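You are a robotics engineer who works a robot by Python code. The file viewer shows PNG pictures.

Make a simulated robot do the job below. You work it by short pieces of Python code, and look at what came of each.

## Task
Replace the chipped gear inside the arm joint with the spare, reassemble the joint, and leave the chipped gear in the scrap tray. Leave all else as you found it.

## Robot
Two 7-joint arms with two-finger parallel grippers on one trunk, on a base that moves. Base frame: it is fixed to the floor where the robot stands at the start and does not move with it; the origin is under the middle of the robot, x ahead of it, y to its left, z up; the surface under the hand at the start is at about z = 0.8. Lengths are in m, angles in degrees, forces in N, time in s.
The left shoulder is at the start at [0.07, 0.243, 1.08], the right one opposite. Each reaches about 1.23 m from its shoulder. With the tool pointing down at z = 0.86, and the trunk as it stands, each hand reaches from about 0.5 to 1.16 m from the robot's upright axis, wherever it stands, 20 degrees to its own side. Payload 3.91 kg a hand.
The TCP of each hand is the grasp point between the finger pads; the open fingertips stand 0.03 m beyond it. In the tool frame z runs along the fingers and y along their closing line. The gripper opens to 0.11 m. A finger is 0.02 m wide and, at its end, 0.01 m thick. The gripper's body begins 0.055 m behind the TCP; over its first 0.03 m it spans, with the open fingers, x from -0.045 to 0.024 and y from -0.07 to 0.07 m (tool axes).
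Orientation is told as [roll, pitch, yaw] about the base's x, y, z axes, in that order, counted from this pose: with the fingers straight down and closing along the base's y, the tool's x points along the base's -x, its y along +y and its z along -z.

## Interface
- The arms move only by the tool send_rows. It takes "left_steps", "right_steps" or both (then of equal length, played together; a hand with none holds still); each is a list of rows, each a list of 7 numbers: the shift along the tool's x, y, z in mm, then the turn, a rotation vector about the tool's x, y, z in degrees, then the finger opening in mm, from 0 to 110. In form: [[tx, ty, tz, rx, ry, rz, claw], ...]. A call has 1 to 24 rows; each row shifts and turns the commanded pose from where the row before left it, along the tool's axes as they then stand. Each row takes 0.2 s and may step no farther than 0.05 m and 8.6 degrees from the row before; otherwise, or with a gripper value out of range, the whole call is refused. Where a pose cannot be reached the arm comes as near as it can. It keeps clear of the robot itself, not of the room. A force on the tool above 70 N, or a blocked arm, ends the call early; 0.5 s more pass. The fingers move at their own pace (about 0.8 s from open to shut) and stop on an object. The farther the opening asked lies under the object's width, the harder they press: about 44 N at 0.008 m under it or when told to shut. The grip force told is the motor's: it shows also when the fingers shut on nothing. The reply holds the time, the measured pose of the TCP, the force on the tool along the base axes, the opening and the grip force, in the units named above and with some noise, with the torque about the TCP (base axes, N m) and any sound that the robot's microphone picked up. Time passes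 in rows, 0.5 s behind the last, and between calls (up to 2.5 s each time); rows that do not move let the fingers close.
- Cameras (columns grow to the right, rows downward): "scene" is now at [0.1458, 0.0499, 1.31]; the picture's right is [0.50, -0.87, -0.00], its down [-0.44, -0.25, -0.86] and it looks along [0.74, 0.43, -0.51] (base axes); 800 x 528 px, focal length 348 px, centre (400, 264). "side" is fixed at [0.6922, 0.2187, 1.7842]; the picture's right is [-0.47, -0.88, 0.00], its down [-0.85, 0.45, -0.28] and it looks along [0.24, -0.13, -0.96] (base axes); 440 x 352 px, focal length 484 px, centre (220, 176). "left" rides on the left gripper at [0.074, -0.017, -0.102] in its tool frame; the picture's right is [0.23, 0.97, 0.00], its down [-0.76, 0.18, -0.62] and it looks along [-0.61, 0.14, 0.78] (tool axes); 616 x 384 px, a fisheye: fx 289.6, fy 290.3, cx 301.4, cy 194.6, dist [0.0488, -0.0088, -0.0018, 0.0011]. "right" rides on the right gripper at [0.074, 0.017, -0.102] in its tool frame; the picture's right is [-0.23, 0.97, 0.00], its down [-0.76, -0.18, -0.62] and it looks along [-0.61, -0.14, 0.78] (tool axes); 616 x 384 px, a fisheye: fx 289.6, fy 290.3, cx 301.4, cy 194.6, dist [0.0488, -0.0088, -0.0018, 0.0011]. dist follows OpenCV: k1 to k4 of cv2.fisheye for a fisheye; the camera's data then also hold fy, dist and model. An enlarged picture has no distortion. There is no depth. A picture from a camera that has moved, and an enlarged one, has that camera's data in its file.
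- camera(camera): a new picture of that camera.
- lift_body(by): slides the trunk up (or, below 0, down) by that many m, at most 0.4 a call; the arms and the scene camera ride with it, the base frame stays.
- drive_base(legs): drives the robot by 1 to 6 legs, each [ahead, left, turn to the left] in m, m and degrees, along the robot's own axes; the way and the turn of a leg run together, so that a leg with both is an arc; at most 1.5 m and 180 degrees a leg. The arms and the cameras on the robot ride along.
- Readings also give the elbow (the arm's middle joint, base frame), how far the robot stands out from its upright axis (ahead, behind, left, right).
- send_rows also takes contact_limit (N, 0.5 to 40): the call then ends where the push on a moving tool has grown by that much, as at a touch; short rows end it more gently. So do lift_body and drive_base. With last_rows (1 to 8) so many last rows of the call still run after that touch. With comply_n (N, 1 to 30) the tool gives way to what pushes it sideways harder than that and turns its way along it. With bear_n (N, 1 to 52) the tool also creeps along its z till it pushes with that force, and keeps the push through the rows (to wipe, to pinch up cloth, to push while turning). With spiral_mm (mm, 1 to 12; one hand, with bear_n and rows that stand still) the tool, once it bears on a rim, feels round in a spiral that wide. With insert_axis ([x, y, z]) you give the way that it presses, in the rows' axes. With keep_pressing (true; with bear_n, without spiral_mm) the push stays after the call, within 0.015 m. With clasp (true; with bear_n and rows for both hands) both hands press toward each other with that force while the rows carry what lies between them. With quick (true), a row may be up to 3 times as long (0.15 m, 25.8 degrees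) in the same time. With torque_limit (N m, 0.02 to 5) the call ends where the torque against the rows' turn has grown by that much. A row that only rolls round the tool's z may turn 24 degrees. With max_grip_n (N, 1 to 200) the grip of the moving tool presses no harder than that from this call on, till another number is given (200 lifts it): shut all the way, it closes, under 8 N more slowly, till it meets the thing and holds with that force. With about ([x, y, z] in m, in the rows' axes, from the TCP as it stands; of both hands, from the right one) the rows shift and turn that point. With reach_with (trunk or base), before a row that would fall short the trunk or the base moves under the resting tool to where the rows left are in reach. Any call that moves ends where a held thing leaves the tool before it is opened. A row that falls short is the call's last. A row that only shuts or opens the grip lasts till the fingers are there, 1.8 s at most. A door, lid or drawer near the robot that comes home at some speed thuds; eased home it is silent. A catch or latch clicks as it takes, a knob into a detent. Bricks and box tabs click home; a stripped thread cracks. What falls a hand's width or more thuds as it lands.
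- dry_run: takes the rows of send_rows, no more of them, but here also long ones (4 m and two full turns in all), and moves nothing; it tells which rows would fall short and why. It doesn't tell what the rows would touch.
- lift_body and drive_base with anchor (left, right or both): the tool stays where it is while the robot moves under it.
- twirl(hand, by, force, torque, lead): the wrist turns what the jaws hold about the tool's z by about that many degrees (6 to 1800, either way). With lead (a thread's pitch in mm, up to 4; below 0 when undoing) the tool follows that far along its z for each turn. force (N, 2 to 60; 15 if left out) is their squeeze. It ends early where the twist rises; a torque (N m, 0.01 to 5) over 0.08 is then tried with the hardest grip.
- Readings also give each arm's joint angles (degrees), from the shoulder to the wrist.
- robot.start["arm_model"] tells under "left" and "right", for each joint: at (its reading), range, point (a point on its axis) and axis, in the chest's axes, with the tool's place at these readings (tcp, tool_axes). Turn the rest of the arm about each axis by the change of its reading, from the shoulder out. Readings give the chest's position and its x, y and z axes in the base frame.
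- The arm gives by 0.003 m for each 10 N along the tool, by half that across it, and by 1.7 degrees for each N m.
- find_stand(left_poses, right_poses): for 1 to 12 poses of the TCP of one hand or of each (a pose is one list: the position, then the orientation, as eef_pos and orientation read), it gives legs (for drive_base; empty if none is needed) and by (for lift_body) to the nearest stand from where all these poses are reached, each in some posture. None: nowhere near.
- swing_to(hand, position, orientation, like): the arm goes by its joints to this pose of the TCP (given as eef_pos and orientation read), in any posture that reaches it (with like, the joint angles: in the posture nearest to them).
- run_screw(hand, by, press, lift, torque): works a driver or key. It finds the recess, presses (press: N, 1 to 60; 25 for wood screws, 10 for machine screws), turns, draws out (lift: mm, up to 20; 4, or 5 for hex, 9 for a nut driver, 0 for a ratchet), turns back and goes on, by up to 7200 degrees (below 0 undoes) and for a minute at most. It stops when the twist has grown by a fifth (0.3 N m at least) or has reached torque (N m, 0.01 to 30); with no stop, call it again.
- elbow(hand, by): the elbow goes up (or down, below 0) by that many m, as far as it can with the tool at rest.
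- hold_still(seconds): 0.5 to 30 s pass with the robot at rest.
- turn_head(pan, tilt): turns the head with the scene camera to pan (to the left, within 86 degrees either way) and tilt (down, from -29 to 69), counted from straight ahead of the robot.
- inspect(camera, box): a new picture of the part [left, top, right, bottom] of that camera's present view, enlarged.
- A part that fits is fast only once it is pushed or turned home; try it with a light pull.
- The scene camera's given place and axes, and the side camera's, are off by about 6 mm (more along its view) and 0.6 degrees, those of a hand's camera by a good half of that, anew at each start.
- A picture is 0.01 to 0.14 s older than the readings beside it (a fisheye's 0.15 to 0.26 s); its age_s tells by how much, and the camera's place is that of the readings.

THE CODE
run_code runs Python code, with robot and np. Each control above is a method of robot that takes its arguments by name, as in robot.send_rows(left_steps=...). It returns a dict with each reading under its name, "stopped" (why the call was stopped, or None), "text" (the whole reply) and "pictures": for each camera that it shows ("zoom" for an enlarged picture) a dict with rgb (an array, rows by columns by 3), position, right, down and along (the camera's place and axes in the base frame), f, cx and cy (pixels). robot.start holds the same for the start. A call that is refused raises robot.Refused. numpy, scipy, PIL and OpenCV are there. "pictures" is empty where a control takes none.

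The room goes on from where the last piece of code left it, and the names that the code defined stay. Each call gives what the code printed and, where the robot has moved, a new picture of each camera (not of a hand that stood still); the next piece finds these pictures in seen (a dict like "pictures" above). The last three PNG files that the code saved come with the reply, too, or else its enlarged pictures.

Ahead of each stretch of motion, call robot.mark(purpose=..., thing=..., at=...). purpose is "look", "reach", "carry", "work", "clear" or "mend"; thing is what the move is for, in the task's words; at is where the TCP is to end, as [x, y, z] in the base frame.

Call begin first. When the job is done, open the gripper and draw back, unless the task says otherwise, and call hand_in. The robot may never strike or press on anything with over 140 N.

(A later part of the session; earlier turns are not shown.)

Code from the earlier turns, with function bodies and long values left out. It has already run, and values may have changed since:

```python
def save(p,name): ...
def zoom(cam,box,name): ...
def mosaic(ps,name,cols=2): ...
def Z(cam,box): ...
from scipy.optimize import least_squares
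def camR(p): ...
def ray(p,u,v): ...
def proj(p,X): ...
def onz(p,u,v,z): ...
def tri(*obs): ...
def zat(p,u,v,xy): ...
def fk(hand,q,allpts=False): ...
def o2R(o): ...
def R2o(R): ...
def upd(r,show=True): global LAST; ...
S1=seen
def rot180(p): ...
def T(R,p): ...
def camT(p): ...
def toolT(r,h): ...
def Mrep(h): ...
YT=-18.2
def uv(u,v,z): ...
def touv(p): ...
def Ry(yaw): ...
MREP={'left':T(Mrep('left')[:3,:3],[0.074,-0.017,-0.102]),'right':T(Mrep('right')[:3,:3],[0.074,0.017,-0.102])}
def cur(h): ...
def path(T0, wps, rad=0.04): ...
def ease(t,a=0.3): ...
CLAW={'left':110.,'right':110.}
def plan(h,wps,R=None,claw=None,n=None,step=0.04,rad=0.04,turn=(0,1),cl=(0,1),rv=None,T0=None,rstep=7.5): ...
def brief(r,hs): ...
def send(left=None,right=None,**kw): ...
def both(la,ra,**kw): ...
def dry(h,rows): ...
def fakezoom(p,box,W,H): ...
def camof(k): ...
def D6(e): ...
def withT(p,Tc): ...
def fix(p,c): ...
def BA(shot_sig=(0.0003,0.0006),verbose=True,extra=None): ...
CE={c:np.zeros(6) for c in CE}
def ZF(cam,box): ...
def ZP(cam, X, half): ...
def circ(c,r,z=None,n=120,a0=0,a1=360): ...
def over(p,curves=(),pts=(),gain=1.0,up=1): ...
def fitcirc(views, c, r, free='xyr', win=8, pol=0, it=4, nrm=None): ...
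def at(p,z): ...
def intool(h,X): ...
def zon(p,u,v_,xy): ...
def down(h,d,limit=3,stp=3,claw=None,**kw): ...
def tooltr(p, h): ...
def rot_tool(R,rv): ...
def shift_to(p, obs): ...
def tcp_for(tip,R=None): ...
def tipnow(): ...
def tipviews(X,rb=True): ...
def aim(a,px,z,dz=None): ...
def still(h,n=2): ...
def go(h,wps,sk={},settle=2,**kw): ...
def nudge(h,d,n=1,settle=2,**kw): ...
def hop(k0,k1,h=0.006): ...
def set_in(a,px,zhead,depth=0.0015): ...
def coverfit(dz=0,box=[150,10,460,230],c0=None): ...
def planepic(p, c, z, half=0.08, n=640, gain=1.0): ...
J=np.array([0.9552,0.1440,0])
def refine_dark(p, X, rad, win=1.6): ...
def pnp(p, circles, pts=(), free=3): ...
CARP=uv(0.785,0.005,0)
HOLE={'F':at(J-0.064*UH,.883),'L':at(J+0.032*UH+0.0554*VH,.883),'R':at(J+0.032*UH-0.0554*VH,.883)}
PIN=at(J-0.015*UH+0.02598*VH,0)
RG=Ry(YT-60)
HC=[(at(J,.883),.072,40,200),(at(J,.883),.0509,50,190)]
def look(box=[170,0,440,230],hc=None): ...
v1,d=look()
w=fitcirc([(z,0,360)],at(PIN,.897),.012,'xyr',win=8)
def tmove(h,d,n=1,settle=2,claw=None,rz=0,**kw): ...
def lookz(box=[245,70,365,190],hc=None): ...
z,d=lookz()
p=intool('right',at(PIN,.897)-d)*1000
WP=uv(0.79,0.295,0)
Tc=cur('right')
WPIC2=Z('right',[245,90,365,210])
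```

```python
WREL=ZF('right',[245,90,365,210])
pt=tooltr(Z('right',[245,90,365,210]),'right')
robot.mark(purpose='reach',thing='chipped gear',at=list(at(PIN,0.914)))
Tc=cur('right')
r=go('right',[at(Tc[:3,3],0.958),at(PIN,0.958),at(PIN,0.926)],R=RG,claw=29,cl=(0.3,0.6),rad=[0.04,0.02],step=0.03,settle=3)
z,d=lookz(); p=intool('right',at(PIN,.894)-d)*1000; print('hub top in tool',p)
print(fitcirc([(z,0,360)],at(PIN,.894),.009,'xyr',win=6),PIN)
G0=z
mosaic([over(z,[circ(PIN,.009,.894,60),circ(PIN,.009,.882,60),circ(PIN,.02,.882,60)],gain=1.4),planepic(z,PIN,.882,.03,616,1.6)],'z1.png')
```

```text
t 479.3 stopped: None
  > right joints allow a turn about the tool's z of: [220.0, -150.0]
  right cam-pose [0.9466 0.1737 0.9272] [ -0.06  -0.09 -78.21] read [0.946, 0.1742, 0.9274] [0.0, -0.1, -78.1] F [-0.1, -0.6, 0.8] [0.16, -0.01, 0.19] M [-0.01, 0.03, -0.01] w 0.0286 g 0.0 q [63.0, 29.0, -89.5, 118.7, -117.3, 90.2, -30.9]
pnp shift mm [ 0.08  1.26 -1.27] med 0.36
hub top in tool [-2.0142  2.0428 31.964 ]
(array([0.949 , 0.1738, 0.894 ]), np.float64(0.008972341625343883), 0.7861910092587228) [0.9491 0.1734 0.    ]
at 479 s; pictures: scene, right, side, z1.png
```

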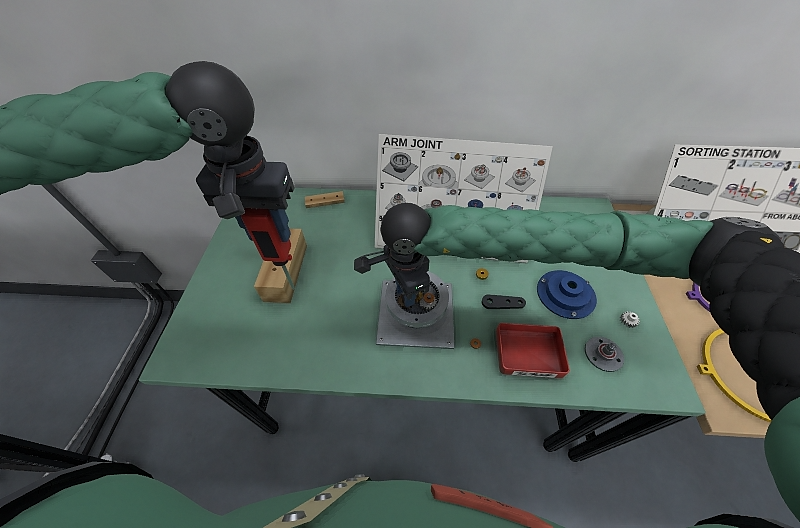

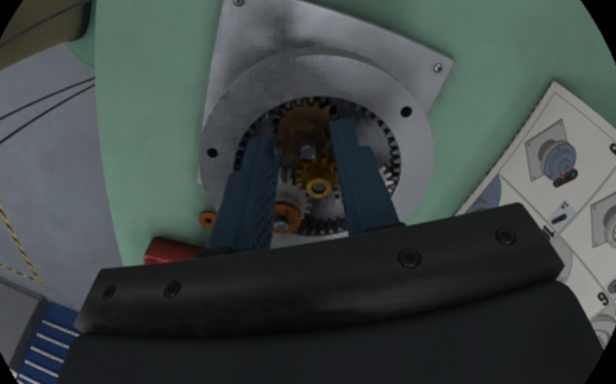

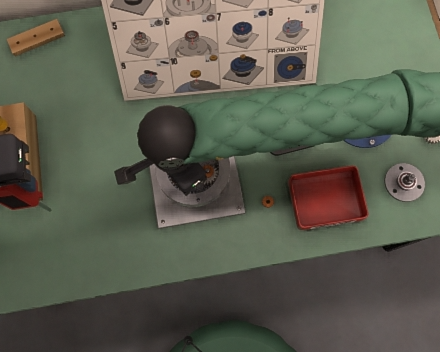

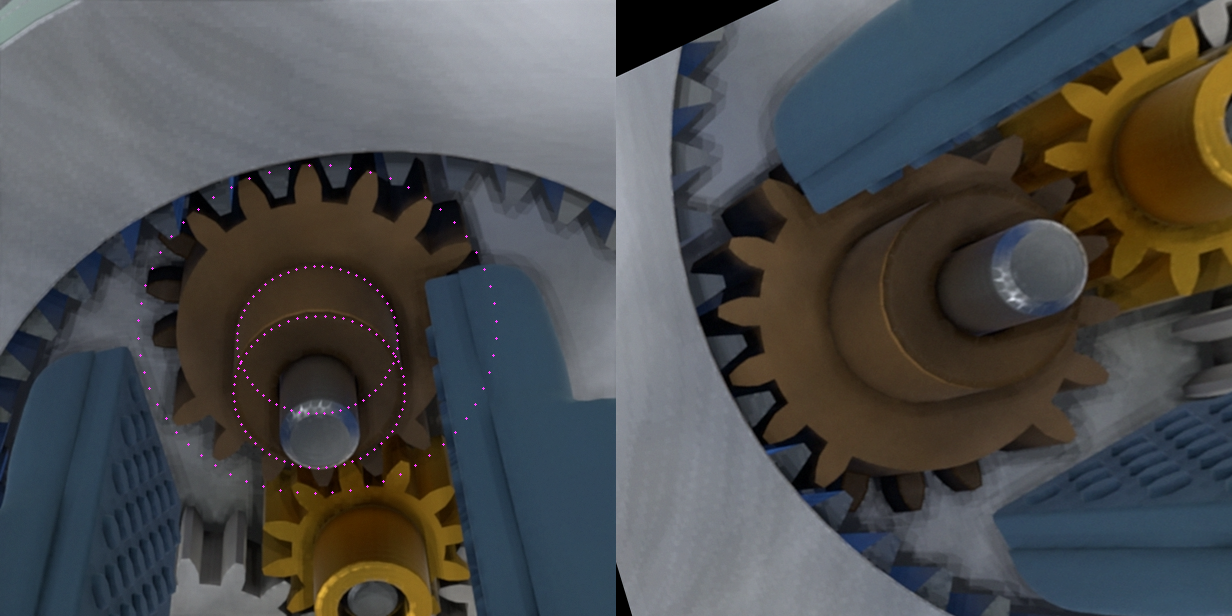

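```python
r=tmove('right',[-2.0,2.0,12.2],n=3,settle=2)
z,d=lookz([245,90,365,210]); p=intool('right',at(PIN,.894)-d)*1000; print('hub top in tool',p)
if np.hypot(p[0],p[1])<2.2 and 18<p[2]<22:
    r=send(right=[[0,0,0,0,0,0,0]]*3,max_grip_n=30)
    GSEAT,dG=lookz([245,90,365,210]); print('seated',intool('right',at(PIN,.894)-dG)*1000); G_T0=cur('right')
    robot.mark(purpose='carry',thing='chipped gear: lift it off its pin',at=list(at(PIN,0.955)))
    r=down('right',-40,limit=10,stp=-2.5)
    mosaic([GSEAT,Z('right',[245,90,365,210]),ZP('scene',at(J,.885),24),ZF('left',[92,30,165,110])],'z1.png')
```

```text
t 480.4 stopped: None
  > right joints allow a turn about the tool's z of: [220.0, -150.0]
  right cam-pose [0.9507 0.1727 0.9145] [ -0.03  -0.21 -78.22] read [0.9499, 0.172, 0.9147] [-0.1, -0.1, -78.1] F [0.2, -1.0, -0.7] [-0.29, 0.23, -0.45] M [-0.02, 0.02, -0.01] w 0.0286 g 0.1 q [62.4, 28.9, -89.9, 117.5, -118.0, 89.4, -31.7]
pnp shift mm [ 0.12  0.79 -0.49] med 0.26
hub top in tool [ 0.2909 -1.7144 19.9909]
t 481.8 stopped: None
  > right joints allow a turn about the tool's z of: [220.0, -150.0]
  right cam-pose [0.9494 0.171  0.9144] [ -0.37  -0.17 -78.23] read [0.9489, 0.173, 0.9146] [-0.4, -0.2, -78.0] F [-4.9, -2.1, -0.5] [-2.98, -1.45, 0.15] M [-0.1, 0.09, 0.05] w 0.0158 g 26.3 q [62.5, 28.9, -89.9, 117.5, -117.7, 89.6, -31.8]
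pnp shift mm [ 0.44  2.23 -0.69] med 0.37
seated [ 0.3746 -0.5719 19.7392]
t 485.5 stopped: None
  > right joints allow a turn about the tool's z of: [220.0, -150.0]
  right cam-pose [0.9512 0.1719 0.9542] [  0.    -0.05 -78.11] read [0.9502, 0.1723, 0.9554] [-0.1, 0.0, -78.1] F [-0.1, 0.2, -0.3]  M [0.02, -0.01, 0.04] w 0.0152 g 23.2 q [64.6, 29.1, -88.0, 119.7, -114.9, 91.8, -30.7]
at 486 s; pictures: scene, right, side, z1.png
```

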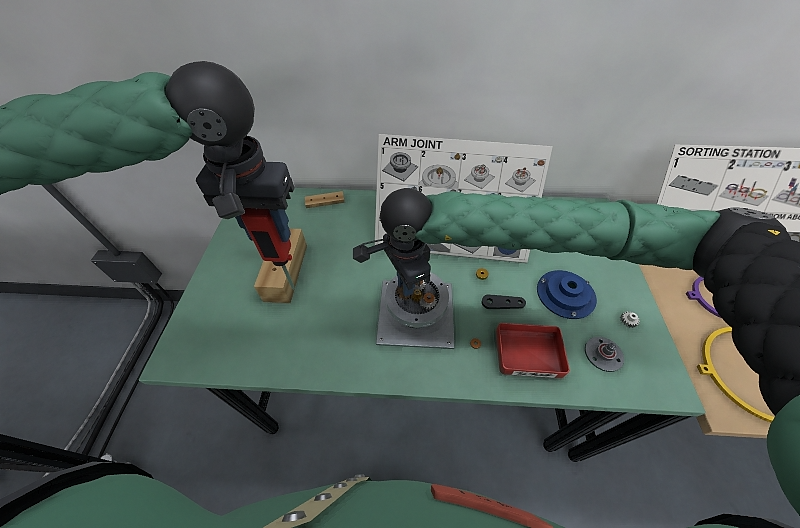

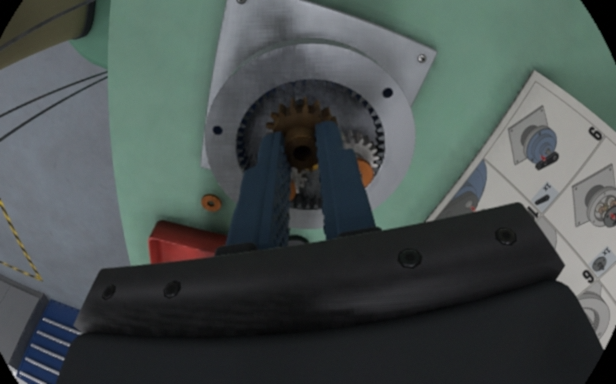

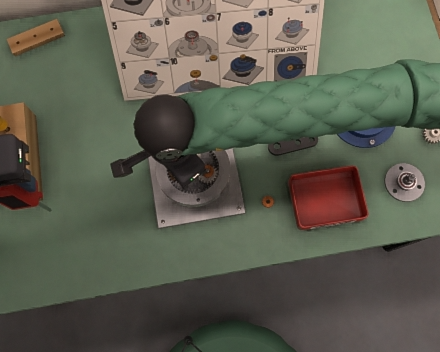

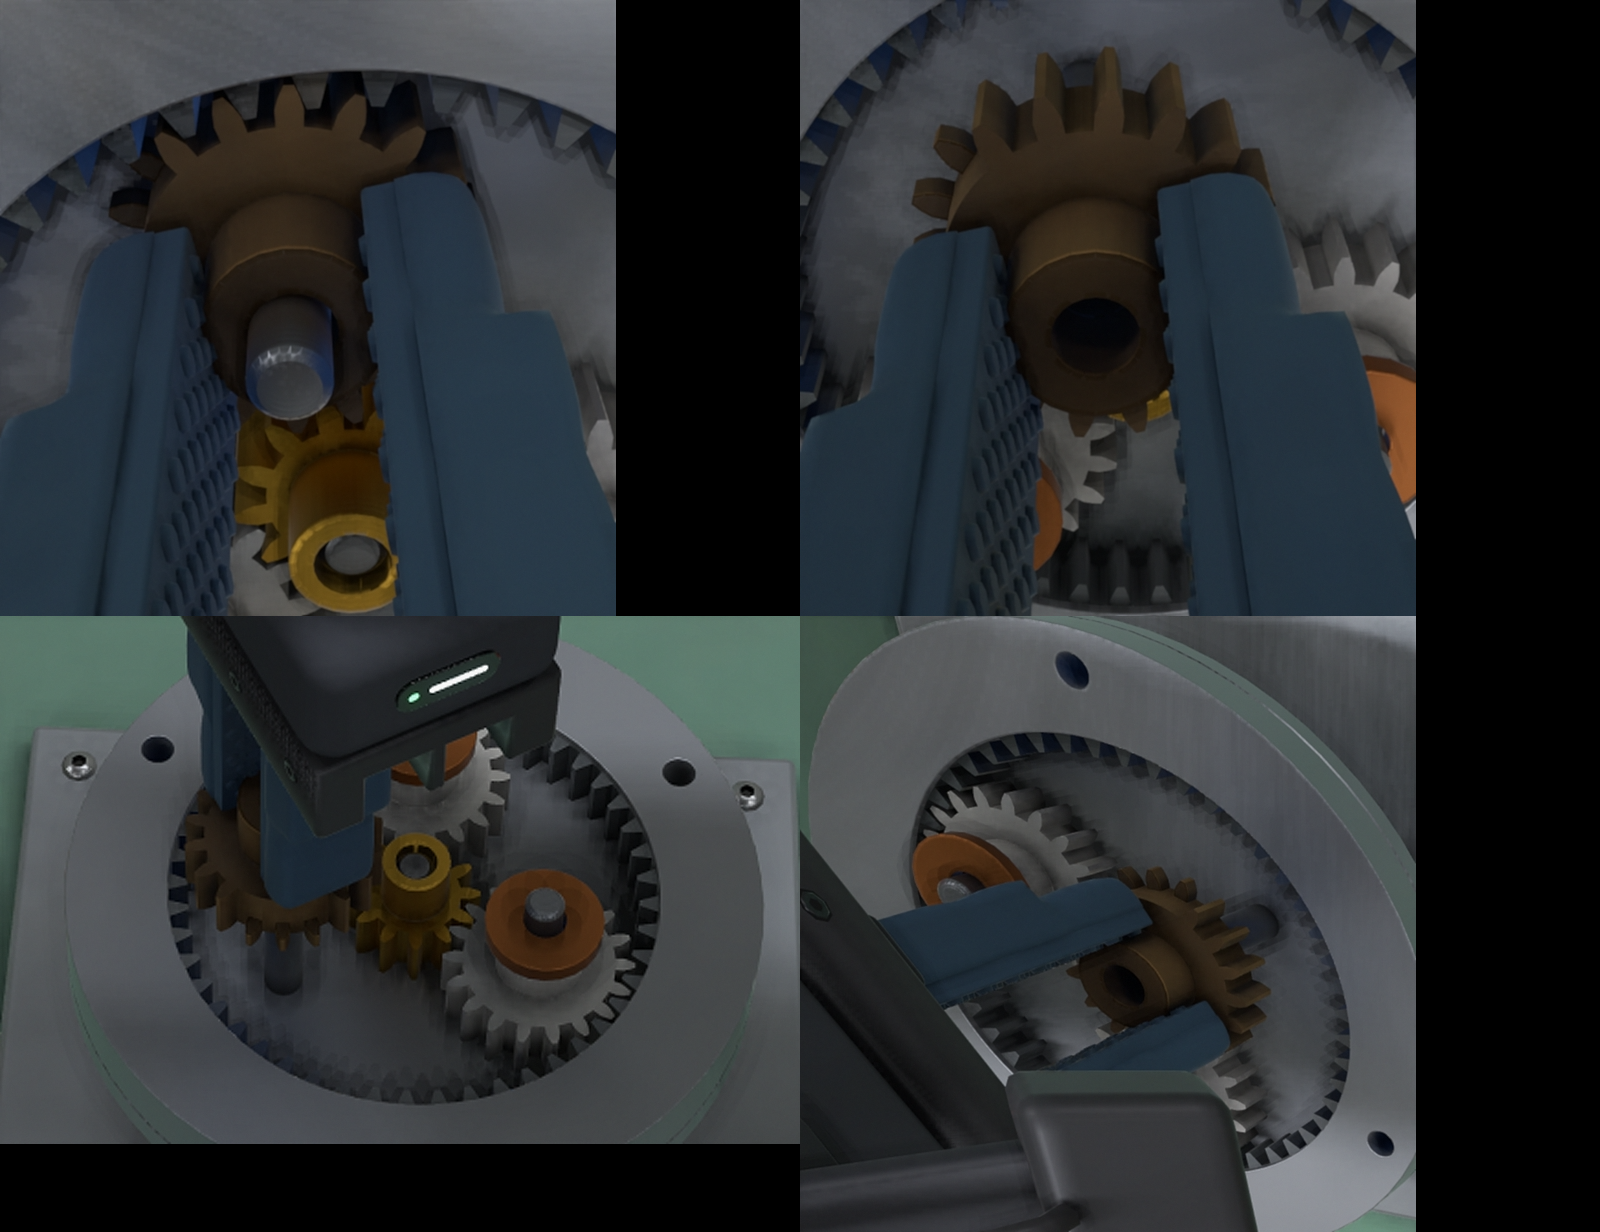

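```python
sd=fix(robot.camera(camera='side')['pictures']['side'],'side')
cs=[touv(onz(sd,*q,0.83)) for q in[(289,177),(357,166),(369,218),(298,230)]]; print(cs)
TRAY=uv(*np.mean(cs,0)); print(TRAY,touv(TRAY))
robot.mark(purpose='carry',thing='chipped gear: into the scrap tray',at=list(at(TRAY,0.848)))
Tc=cur('right')
r=go('right',[at(Tc[:3,3],0.968),at(TRAY,0.968),at(TRAY,0.860)],R=RG,rad=[0.008,0.05],step=0.035,settle=0)
r=down('right',18,limit=3,stp=1.5)
SPARE=onz(fix(S1['side'],'side'),432,133,0.818); print(SPARE,touv(SPARE))
a=ZP('scene',SPARE,14); b=ZP('side',SPARE,14)
mosaic([Z('right',[200,50,410,230]),a,b],'z1.png')
```

```text
[array([0.8269, 0.2463, 0.83  ]), array([0.8263, 0.1051, 0.83  ]), array([0.718 , 0.1079, 0.83  ]), array([0.7182, 0.2512, 0.83  ])]
[ 0.7892 -0.0725  0.83  ] [0.7724 0.1776 0.83  ]
t 489.2 stopped: None
  > right joints allow a turn about the tool's z of: [230.0, -130.0]
  right cam-pose [ 0.7895 -0.0712  0.8601] [ -0.12  -0.05 -78.08] read [0.787, -0.0711, 0.8604] [-0.1, 0.0, -78.1] F [0.5, -0.9, 0.2]  M [0.01, 0.02, 0.05] w 0.0152 g 23.4 q [55.4, 62.1, -92.5, 130.3, -124.8, 76.2, -47.6]
t 491.8 stopped: stopped in row 10 (right hand): the force on the tool changed by as much as was asked; the commanded pose now lies on the row's line, as far along as the tool got
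  > right joints allow a turn about the tool's z of: [230.0, -130.0]
  > stopped in row 10 (right hand): the force on the tool changed by as much as was asked; the commanded pose now lies on the row's line, as far along as the tool got
  right cam-pose [ 0.7894 -0.0727  0.8471] [ -0.11   0.03 -78.07] read [0.7887, -0.0704, 0.8476] [-0.1, 0.0, -78.1] F [-0.2, -1.4, 1.0]  M [0.02, 0.02, -0.02] w 0.0152 g 23.7 q [54.5, 61.6, -92.7, 129.2, -125.7, 75.4, -47.8]
[ 0.807 -0.341  0.818] [ 0.8732 -0.0718  0.818 ]
at 492 s; pictures: scene, right, side, z1.png
```

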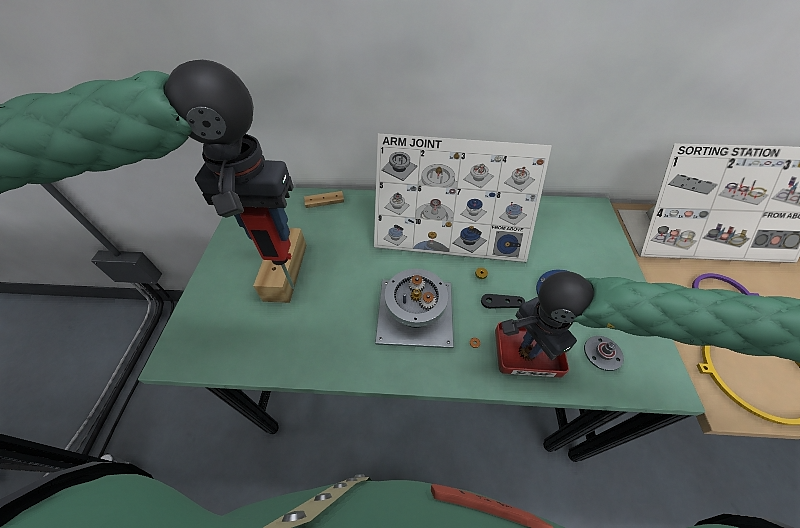

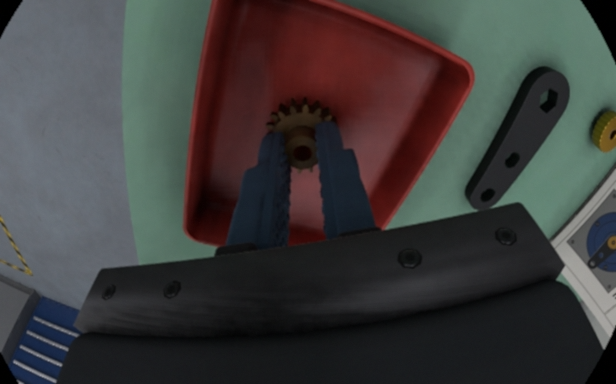

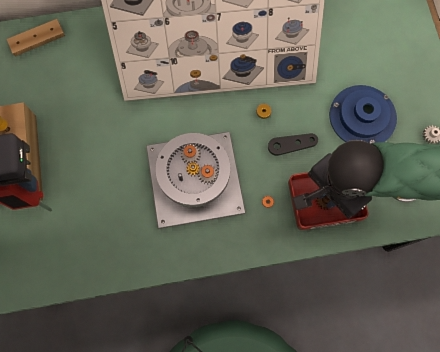

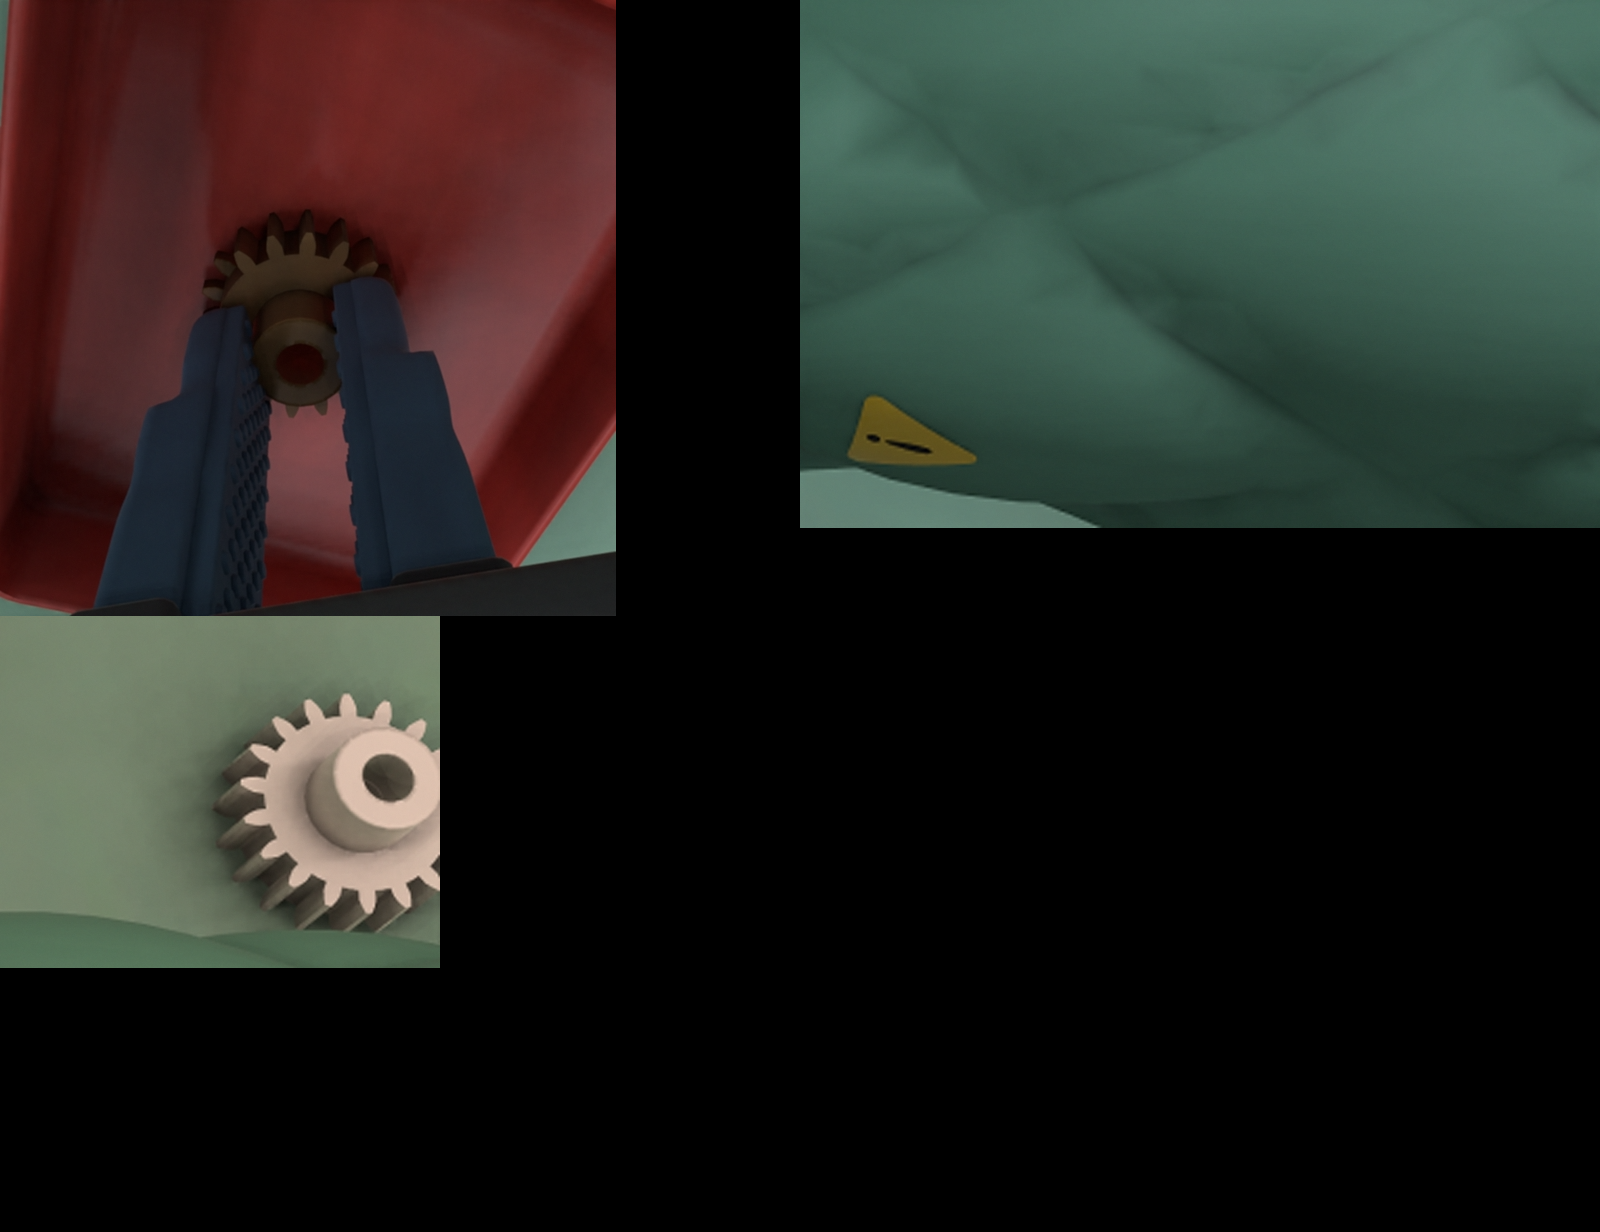

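```python
SPARE=onz(b,388,161,0.824); print(SPARE,touv(SPARE))
angs=[np.degrees(np.arctan2(*(touv(onz(b,*q,0.812)-at(SPARE,0))[[1,0]]))) for q in[(346,78),(366,297),(240,169),(244,204),(308,83),(387,85),(407,290),(329,290)]]
print(np.round(angs,1),np.round(np.mod(angs,20),1))
ph=np.degrees(np.angle(np.exp(1j*np.radians(angs)*18).mean()))/18; psi=-60+((ph-10+60+10)%20-10); print(ph,psi)
robot.mark(purpose='clear',thing='chipped gear',at=list(at(TRAY,0.92)))
r=send(right=[[0,0,0,0,0,0,30]])
robot.mark(purpose='reach',thing='spare gear',at=list(at(SPARE,0.844)))
Tc=cur('right')
r=go('right',[at(Tc[:3,3],0.925),at(SPARE,0.925),at(SPARE,0.866)],R=Ry(YT+psi),rad=[0.03,0.03],step=0.035,settle=3)
z=ZF('right',[245,70,365,190])
w=fitcirc([(z,0,360)],at(SPARE,.824),.009,'xyr',win=14); print(w,intool('right',w[0])*1000)
mosaic([over(z,[circ(w[0],.009,.824,60),circ(w[0],.02,.812,60)]),planepic(z,w[0],.812,.03,616,1.0)],'z1.png')
```

```text
[ 0.8048 -0.3461  0.824 ] [ 0.8726 -0.0775  0.824 ]
[ -10.8  167.7   71.1   89.5    8.6  -31.1 -171.3  149.7] [ 9.2  7.7 11.1  9.5  8.6  8.9  8.7  9.7]
9.149382206422226 -60.85061779357778
t 492.4 stopped: None
  > right joints allow a turn about the tool's z of: [230.0, -130.0]
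  right cam-pose [ 0.7894 -0.0727  0.8469] [ -0.17   0.05 -78.07] read [0.7887, -0.0703, 0.8474] [-0.1, 0.1, -78.1] F [0.3, 0.1, -0.5] [0.31, 0.04, 0.24] M [0.01, 0.01, -0.02] w 0.0303 g 0.1 q [54.5, 61.6, -92.7, 129.2, -125.6, 75.4, -47.8]
t 496.8 stopped: None
  > right joints allow a turn about the tool's z of: [250.0, -90.0]
  right cam-pose [ 0.8036 -0.3459  0.865 ] [  0.36   0.03 -79.1 ] read [0.8029, -0.3448, 0.8666] [0.2, 0.1, -79.1] F [-0.7, -0.1, 0.4] [0.04, 0.05, 0.2] M [0.04, 0.0, 0.02] w 0.0303 g 0.0 q [58.9, 77.3, -89.1, 111.9, -108.8, 65.1, -80.7]
(array([ 0.806 , -0.3462,  0.824 ]), np.float64(0.008874211770025418), 1.551401622326055) [-0.785   1.9728 40.9692]
at 497 s; pictures: scene, right, side, z1.png
```

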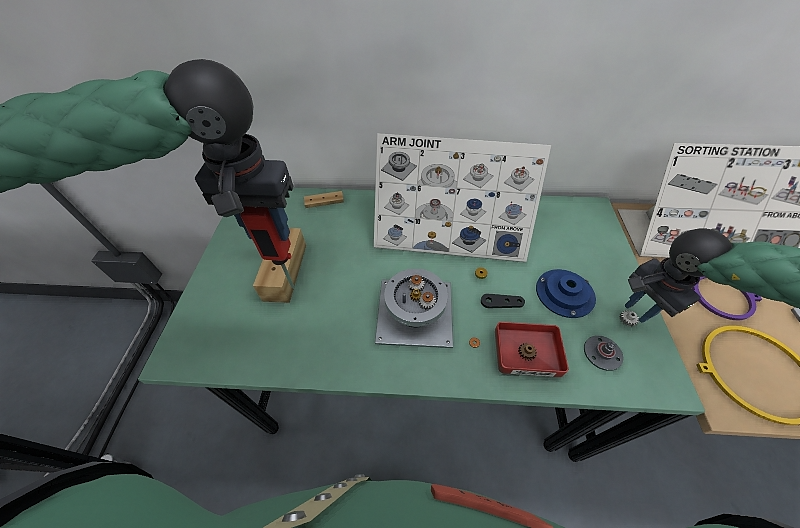

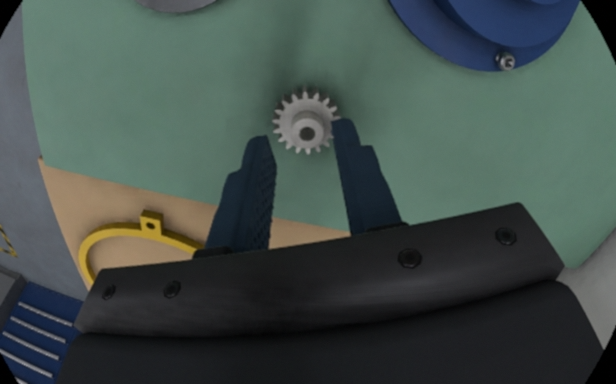

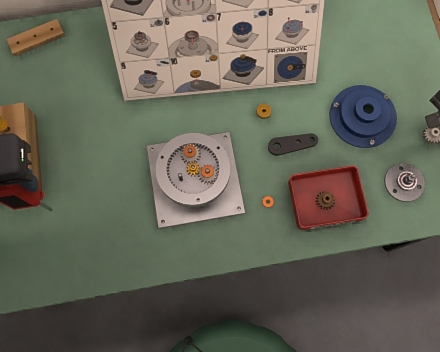

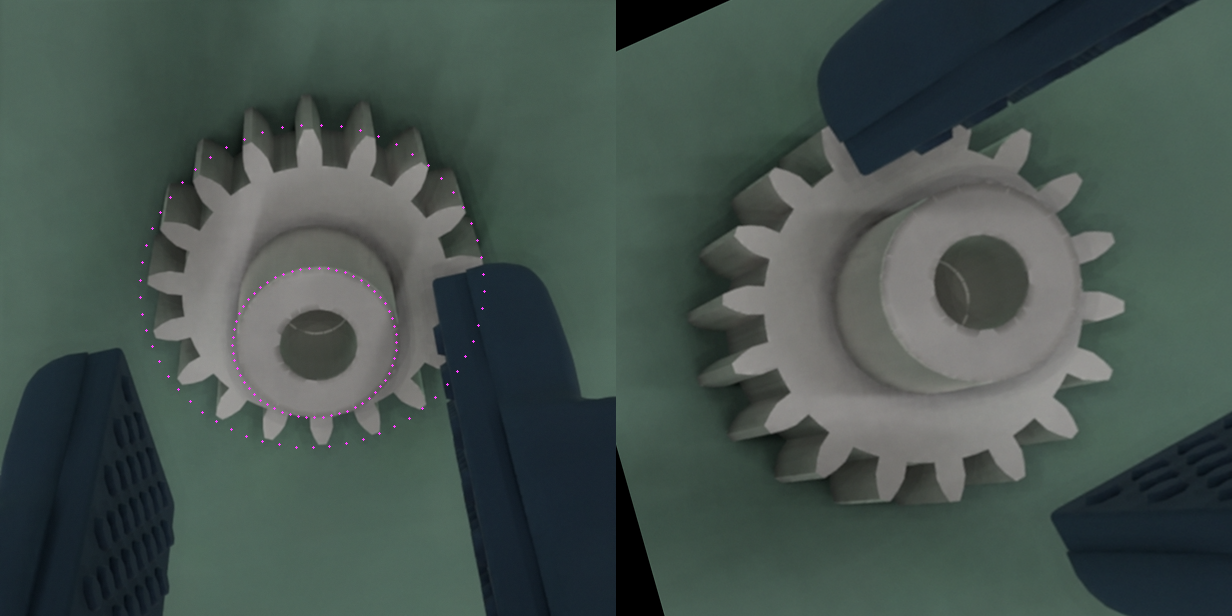

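```python
c=onz(z,318,344,0.824); p=intool('right',c)*1000; print(p)
r=tmove('right',[p[0],p[1],p[2]-20.0],n=5,settle=2)
z=ZF('right',[245,90,365,210])
def holefit(pic,zt,r0,x0=(0,0),arcs=((0,360),),free='xyr',win=12):
    # fit a circle lying square to the tool, in tool coordinates (x,y,z in m)
    q=withT(pic,MREP['right']@D6(CE['right']))
    return fitcirc([(q,*a) for a in arcs],[x0[0],x0[1],zt],r0,free,win=win)
h=holefit(z,0.020,0.0044); print('bore in tool',h[0]*1000,h[1],h[2])
if np.hypot(*h[0][:2])<0.0025:
    r=send(right=[[0,0,0,0,0,0,0]]*3,max_grip_n=40)
    robot.mark(purpose='carry',thing='spare gear: to its pin in the joint',at=list(at(PIN,0.952)))
    Tc=cur('right')
    r=go('right',[at(Tc[:3,3],0.968),at(PIN,0.968),at(PIN,0.953)],R=RG,rad=[0.06,0.012],step=0.035,settle=4,turn=(0.2,0.8))
    z2,d=lookz([245,70,365,190]); z3=ZF('right',[245,90,365,210])
    mosaic([z,z3,z2,ZF('left',[92,30,165,110])],'z1.png')
```

```text
[-0.7441  2.4031 40.9719]
t 498.3 stopped: None
  > right joints allow a turn about the tool's z of: [250.0, -90.0]
  right cam-pose [ 0.8042 -0.3451  0.8437] [  0.33   0.06 -79.21] read [0.8054, -0.3442, 0.8441] [0.2, 0.1, -79.1] F [0.1, -0.2, 0.7] [-0.01, -0.19, -0.14] M [-0.04, 0.04, 0.0] w 0.0303 g 0.0 q [57.5, 76.0, -89.5, 110.4, -109.8, 63.6, -80.5]
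bore in tool [-1.7602 -0.052  20.    ] 0.004256836239085444 0.2346880328691851
t 499.3 stopped: None
  > right joints allow a turn about the tool's z of: [250.0, -90.0]
  right cam-pose [ 0.8045 -0.3449  0.8441] [  0.31   0.14 -79.21] read [0.8057, -0.344, 0.8445] [0.1, 0.2, -79.1] F [0.3, -0.4, 0.7] [-0.34, 0.19, 0.34] M [0.04, 0.03, 0.0] w 0.0166 g 43.6 q [57.6, 76.0, -89.5, 110.4, -109.7, 63.7, -80.6]
t 507.1 stopped: None
  > right joints allow a turn about the tool's z of: [220.0, -150.0]
  right cam-pose [0.9522 0.1734 0.9532] [ -0.05  -0.05 -78.36] read [0.951, 0.1739, 0.9539] [0.0, 0.1, -78.3] F [-0.8, 0.9, -0.1] [0.11, -0.01, -0.16] M [-0.01, -0.01, -0.03] w 0.0166 g 44.2 q [64.9, 28.9, -88.2, 119.5, -114.6, 91.6, -30.4]
pnp shift mm [ 0.   1.3 -0.3] med 0.29
at 507 s; pictures: scene, right, side, z1.png
```

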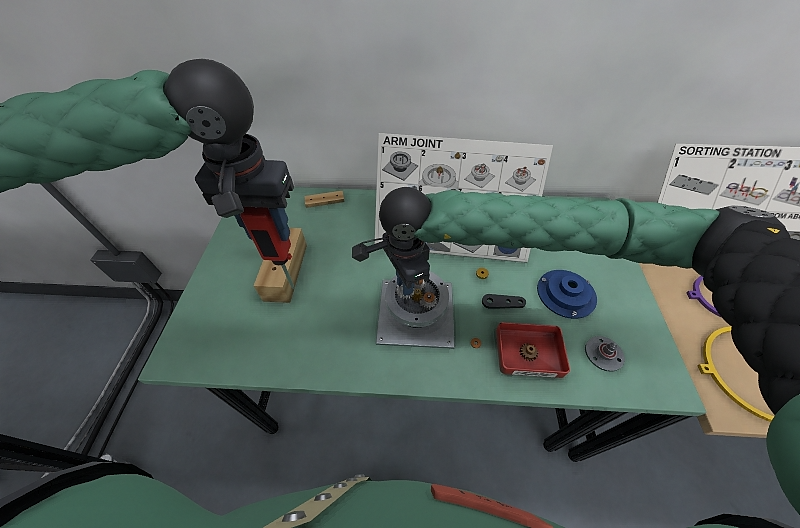

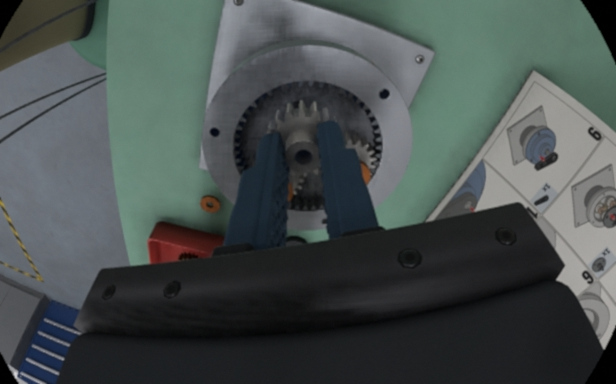

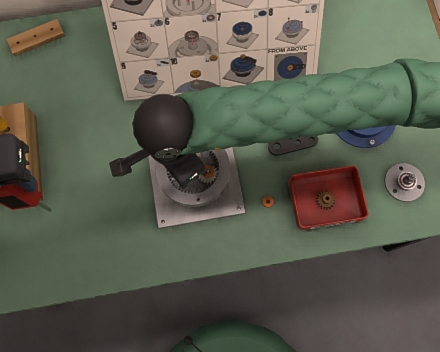

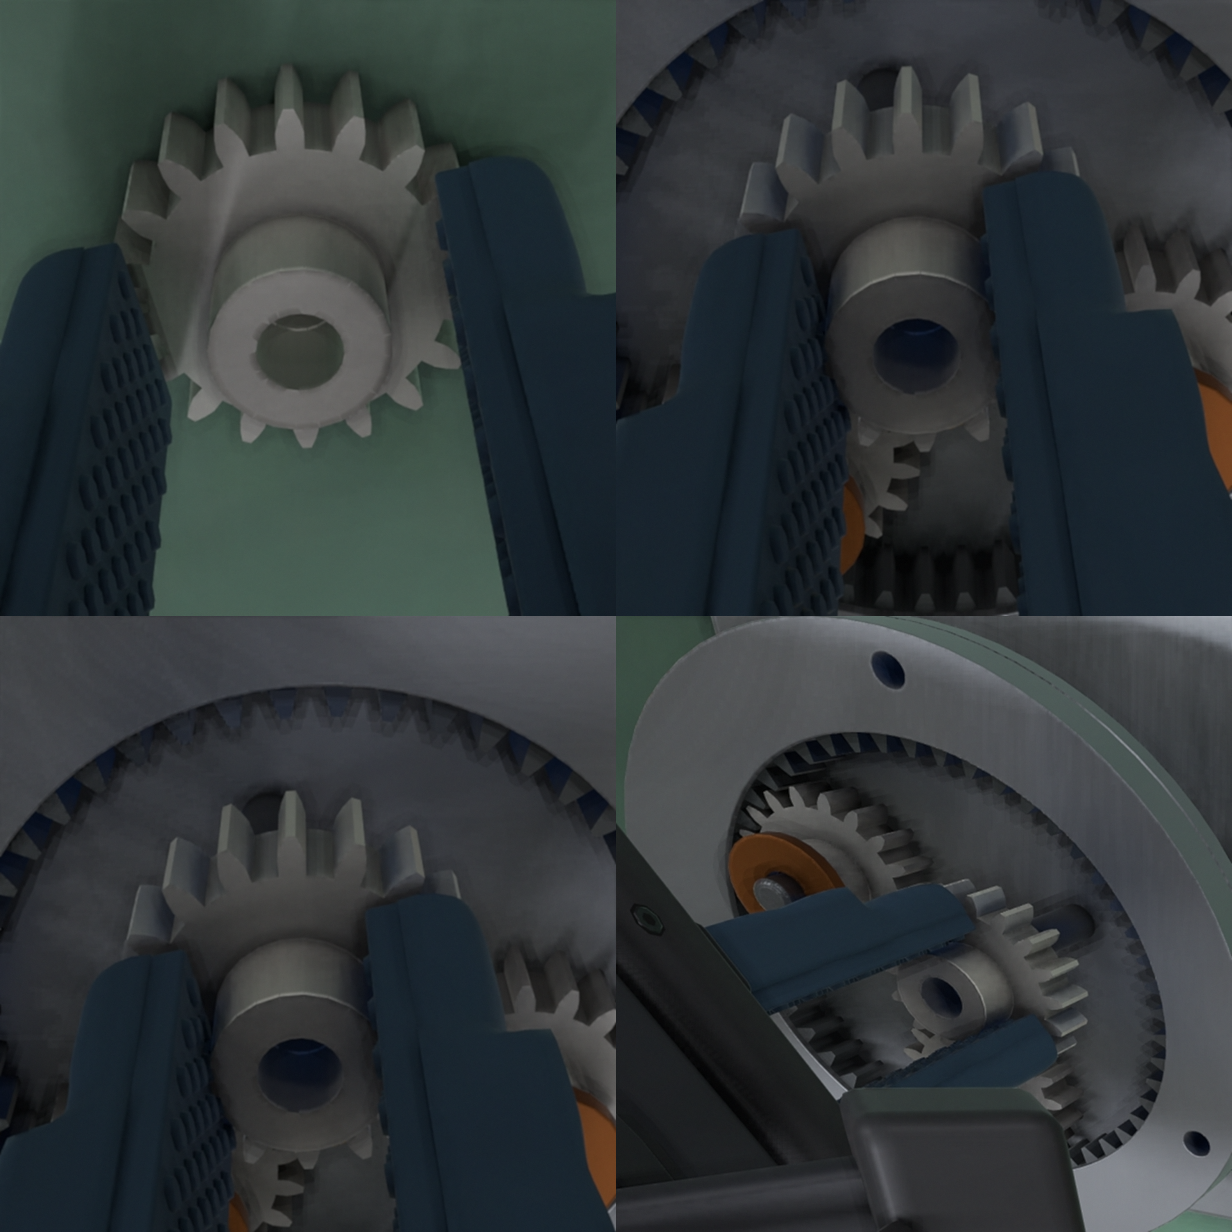

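```python
def gearfit(pic,top,bot=(),z0=0.032,rt=None):
    q=withT(pic,MREP['right']@D6(CE['right']))
    c0=np.array([0,0,z0]); 
    def ang(px,z): X=onz(q,*px,z); return np.degrees(np.arctan2(X[1],X[0]+0.001))
    kt=[round((ang(p,z0)-10)/20) for p in top]; kb=[round((ang(p,z0+.012)-10)/20) for p in bot]
    def res(x):
        o=[]; R_=x[4] if rt is None else rt
        for ps,ks,dz in((top,kt,0),(bot,kb,.012)):
            for p,k in zip(ps,ks):
                a=np.radians(10+20*k+x[3]*1000); o+=list(proj(q,np.array([x[0]+R_*np.cos(a),x[1]+R_*np.sin(a),x[2]+dz]))-p)
        return np.r_[o,(x[4]-.0198)/.0002]
    s=least_squares(res,[0,0,z0,0,.0198],x_scale=.001); return s.x*1000,np.abs(s.fun).max()
print('spare',gearfit(z3,[(291,113),(229,128),(350,120),(308,450),(251,445),(366,438)],[(290,67),(225,80),(357,74)]))
print('old seated',gearfit(GSEAT,[(289,86),(224,100),(357,92),(164,134),(421,128)],z0=.0317,rt=.0198), 'yaw then',R2o(G_T0[:3,:3]))
h=holefit(z3,0.020,0.0043,(-0.0017,0)); print('bore',h[0]*1000,h[1],h[2])
z4=ZF('right',[245,90,365,210])
p=intool('right',at(PIN,.9023)-d)*1000; print('pin top in tool',p)
# world check of the pin base in this picture
print('pin base',fitcirc([(z2,60,180)],at(PIN,.870),.004,'xy',win=8),PIN)
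sc=ZP('scene',at(J,.885),22); save({'rgb':planepic(shift_to(sc,[(HOLE['R'],proj(sc,HOLE['R']))])[0],J,.882,.055,700,1.6)},'z1.png')
```

```text
spare (array([-2.3558, -0.0735, 32.6017,  0.0381, 19.546 ]), np.float64(10.328382266224025))
old seated (array([-1.7574, -0.3171, 37.5893,  1.2387, 19.8   ]), np.float64(2.6430510764762403)) yaw then [ -0.3658  -0.1662 -78.2283]
bore [-2.1195 -0.1269 20.    ] 0.004131238522875399 0.2524952319700206
pin top in tool [-0.6153 -3.2935 50.5783]
pin base (array([0.9491, 0.1738, 0.87  ]), np.float64(0.004), 0.39183015333956) [0.9491 0.1734 0.    ]
at 507 s; pictures: z1.png
```

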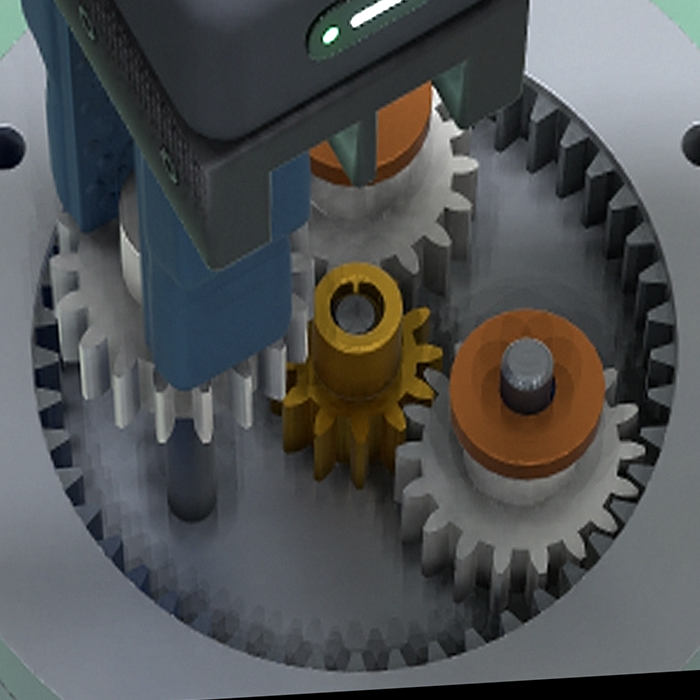

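```python
robot.mark(purpose='carry',thing='spare gear: onto its pin and into mesh',at=list(at(PIN,0.914)))
BORE=np.array([-2.15,-0.1])
r=tmove('right',[p[0]-BORE[0],p[1]-BORE[1],3.0],n=2,settle=3)
z2,d=lookz([245,70,365,190]); p=intool('right',at(PIN,.9023)-d)*1000; print('pin top in tool',p,'err',p[:2]-BORE)
pb=fitcirc([(z2,60,180)],at(PIN,.870),.004,'xy',win=8); print(pb)
mosaic([over(z2,[circ(PIN,.004,.870,30)],gain=1.3),ZF('left',[92,30,165,110])],'z1.png')
```

```text
t 508.2 stopped: None
  > right joints allow a turn about the tool's z of: [220.0, -150.0]
  right cam-pose [0.9487 0.1738 0.9498] [  0.01   0.04 -78.37] read [0.9475, 0.1748, 0.9515] [0.0, 0.1, -78.3] F [-0.2, -0.1, 0.6] [-0.3, 0.06, -0.05] M [0.03, -0.01, -0.01] w 0.0166 g 44.1 q [64.6, 29.0, -88.4, 119.8, -115.0, 91.5, -30.1]
pnp shift mm [-0.7   1.75  0.25] med 0.28
pin top in tool [-2.368   0.6318 47.7942] err [-0.218   0.7318]
(array([0.9493, 0.1735, 0.87  ]), np.float64(0.004), 1.6071164085083482)
at 508 s; pictures: scene, right, side, z1.png
```

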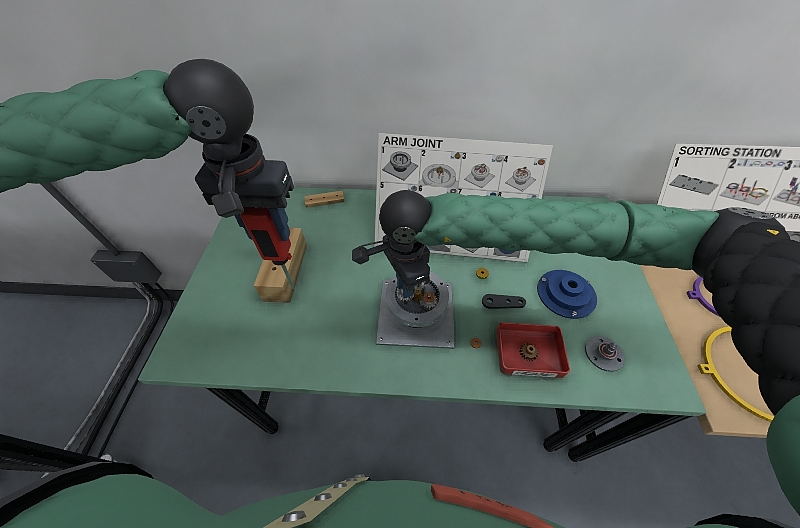

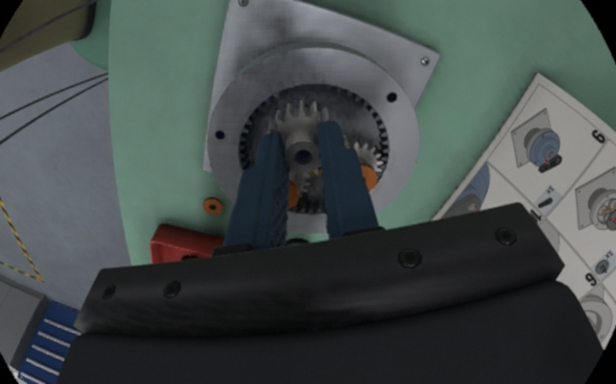

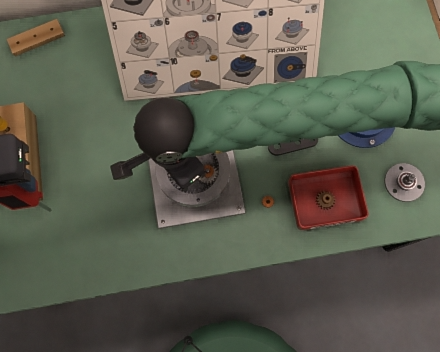

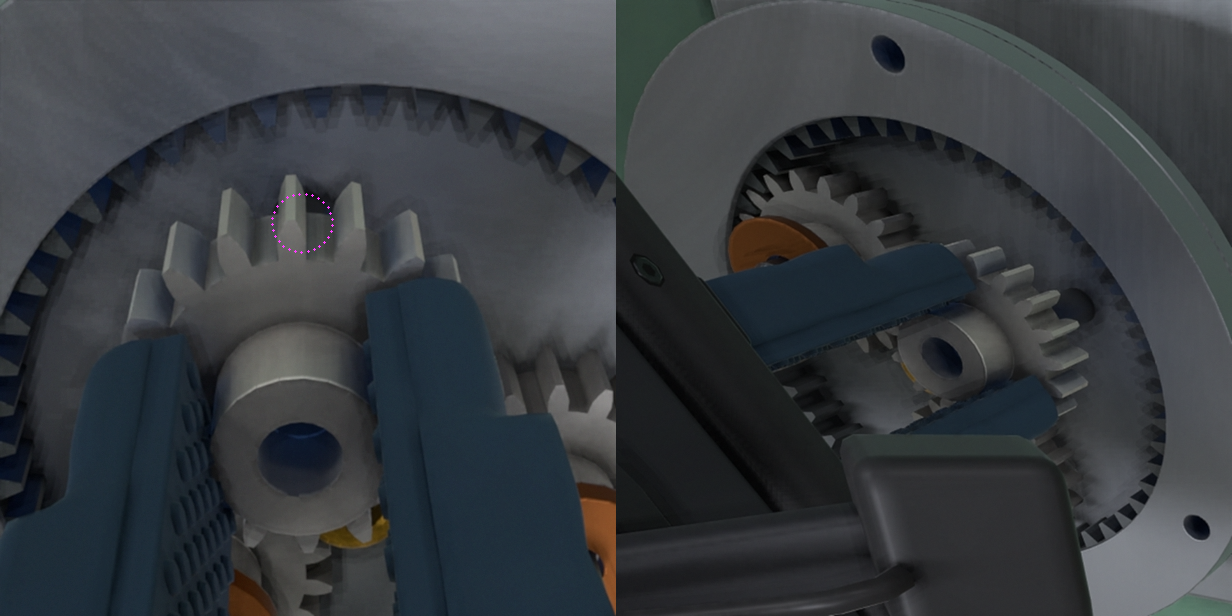

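```python
r=send(right=[[0,0.2,1,0,0,0,0]]*2+[[0,0,1,0,0,0,0]]*5+[[0,0,2,0,0,0,0]]*15,contact_limit=6)
r=send(right=still('right',3))
z2,d=lookz([245,90,365,210]); p=intool('right',at(PIN,.9023)-d)*1000; print('pin top in tool',p,'err',p[:2]-BORE)
mosaic([over(z2,gain=1.3),over(ZF('left',[92,30,165,110]),gain=1.3),over(ZP('scene',at(J,.885),22),gain=1.3)],'z1.png')
```

```text
t 512.9 stopped: None
  > right joints allow a turn about the tool's z of: [220.0, -150.0]
  right cam-pose [0.9481 0.174  0.9146] [  0.05   0.04 -78.34] read [0.9477, 0.1736, 0.9148] [0.1, 0.1, -78.3] F [1.7, 0.8, 0.6]  M [0.03, -0.06, -0.02] w 0.0166 g 44.2 q [62.7, 28.9, -90.1, 117.9, -117.8, 89.4, -31.1]
t 513.5 stopped: None
  > right joints allow a turn about the tool's z of: [220.0, -150.0]
  right cam-pose [0.9481 0.1739 0.9144] [  0.01   0.05 -78.35] read [0.9477, 0.1735, 0.9147] [0.0, 0.1, -78.3] F [0.8, 0.4, -0.6] [0.33, 0.38, 0.27] M [0.01, -0.02, 0.01] w 0.0166 g 44.1 q [62.7, 28.9, -90.1, 117.9, -117.8, 89.4, -31.1]
pnp shift mm [ 0.21  1.7  -0.94] med 0.49
pin top in tool [-2.3246  0.2999 11.1928] err [-0.1746  0.3999]
at 514 s; pictures: scene, right, side, z1.png
```

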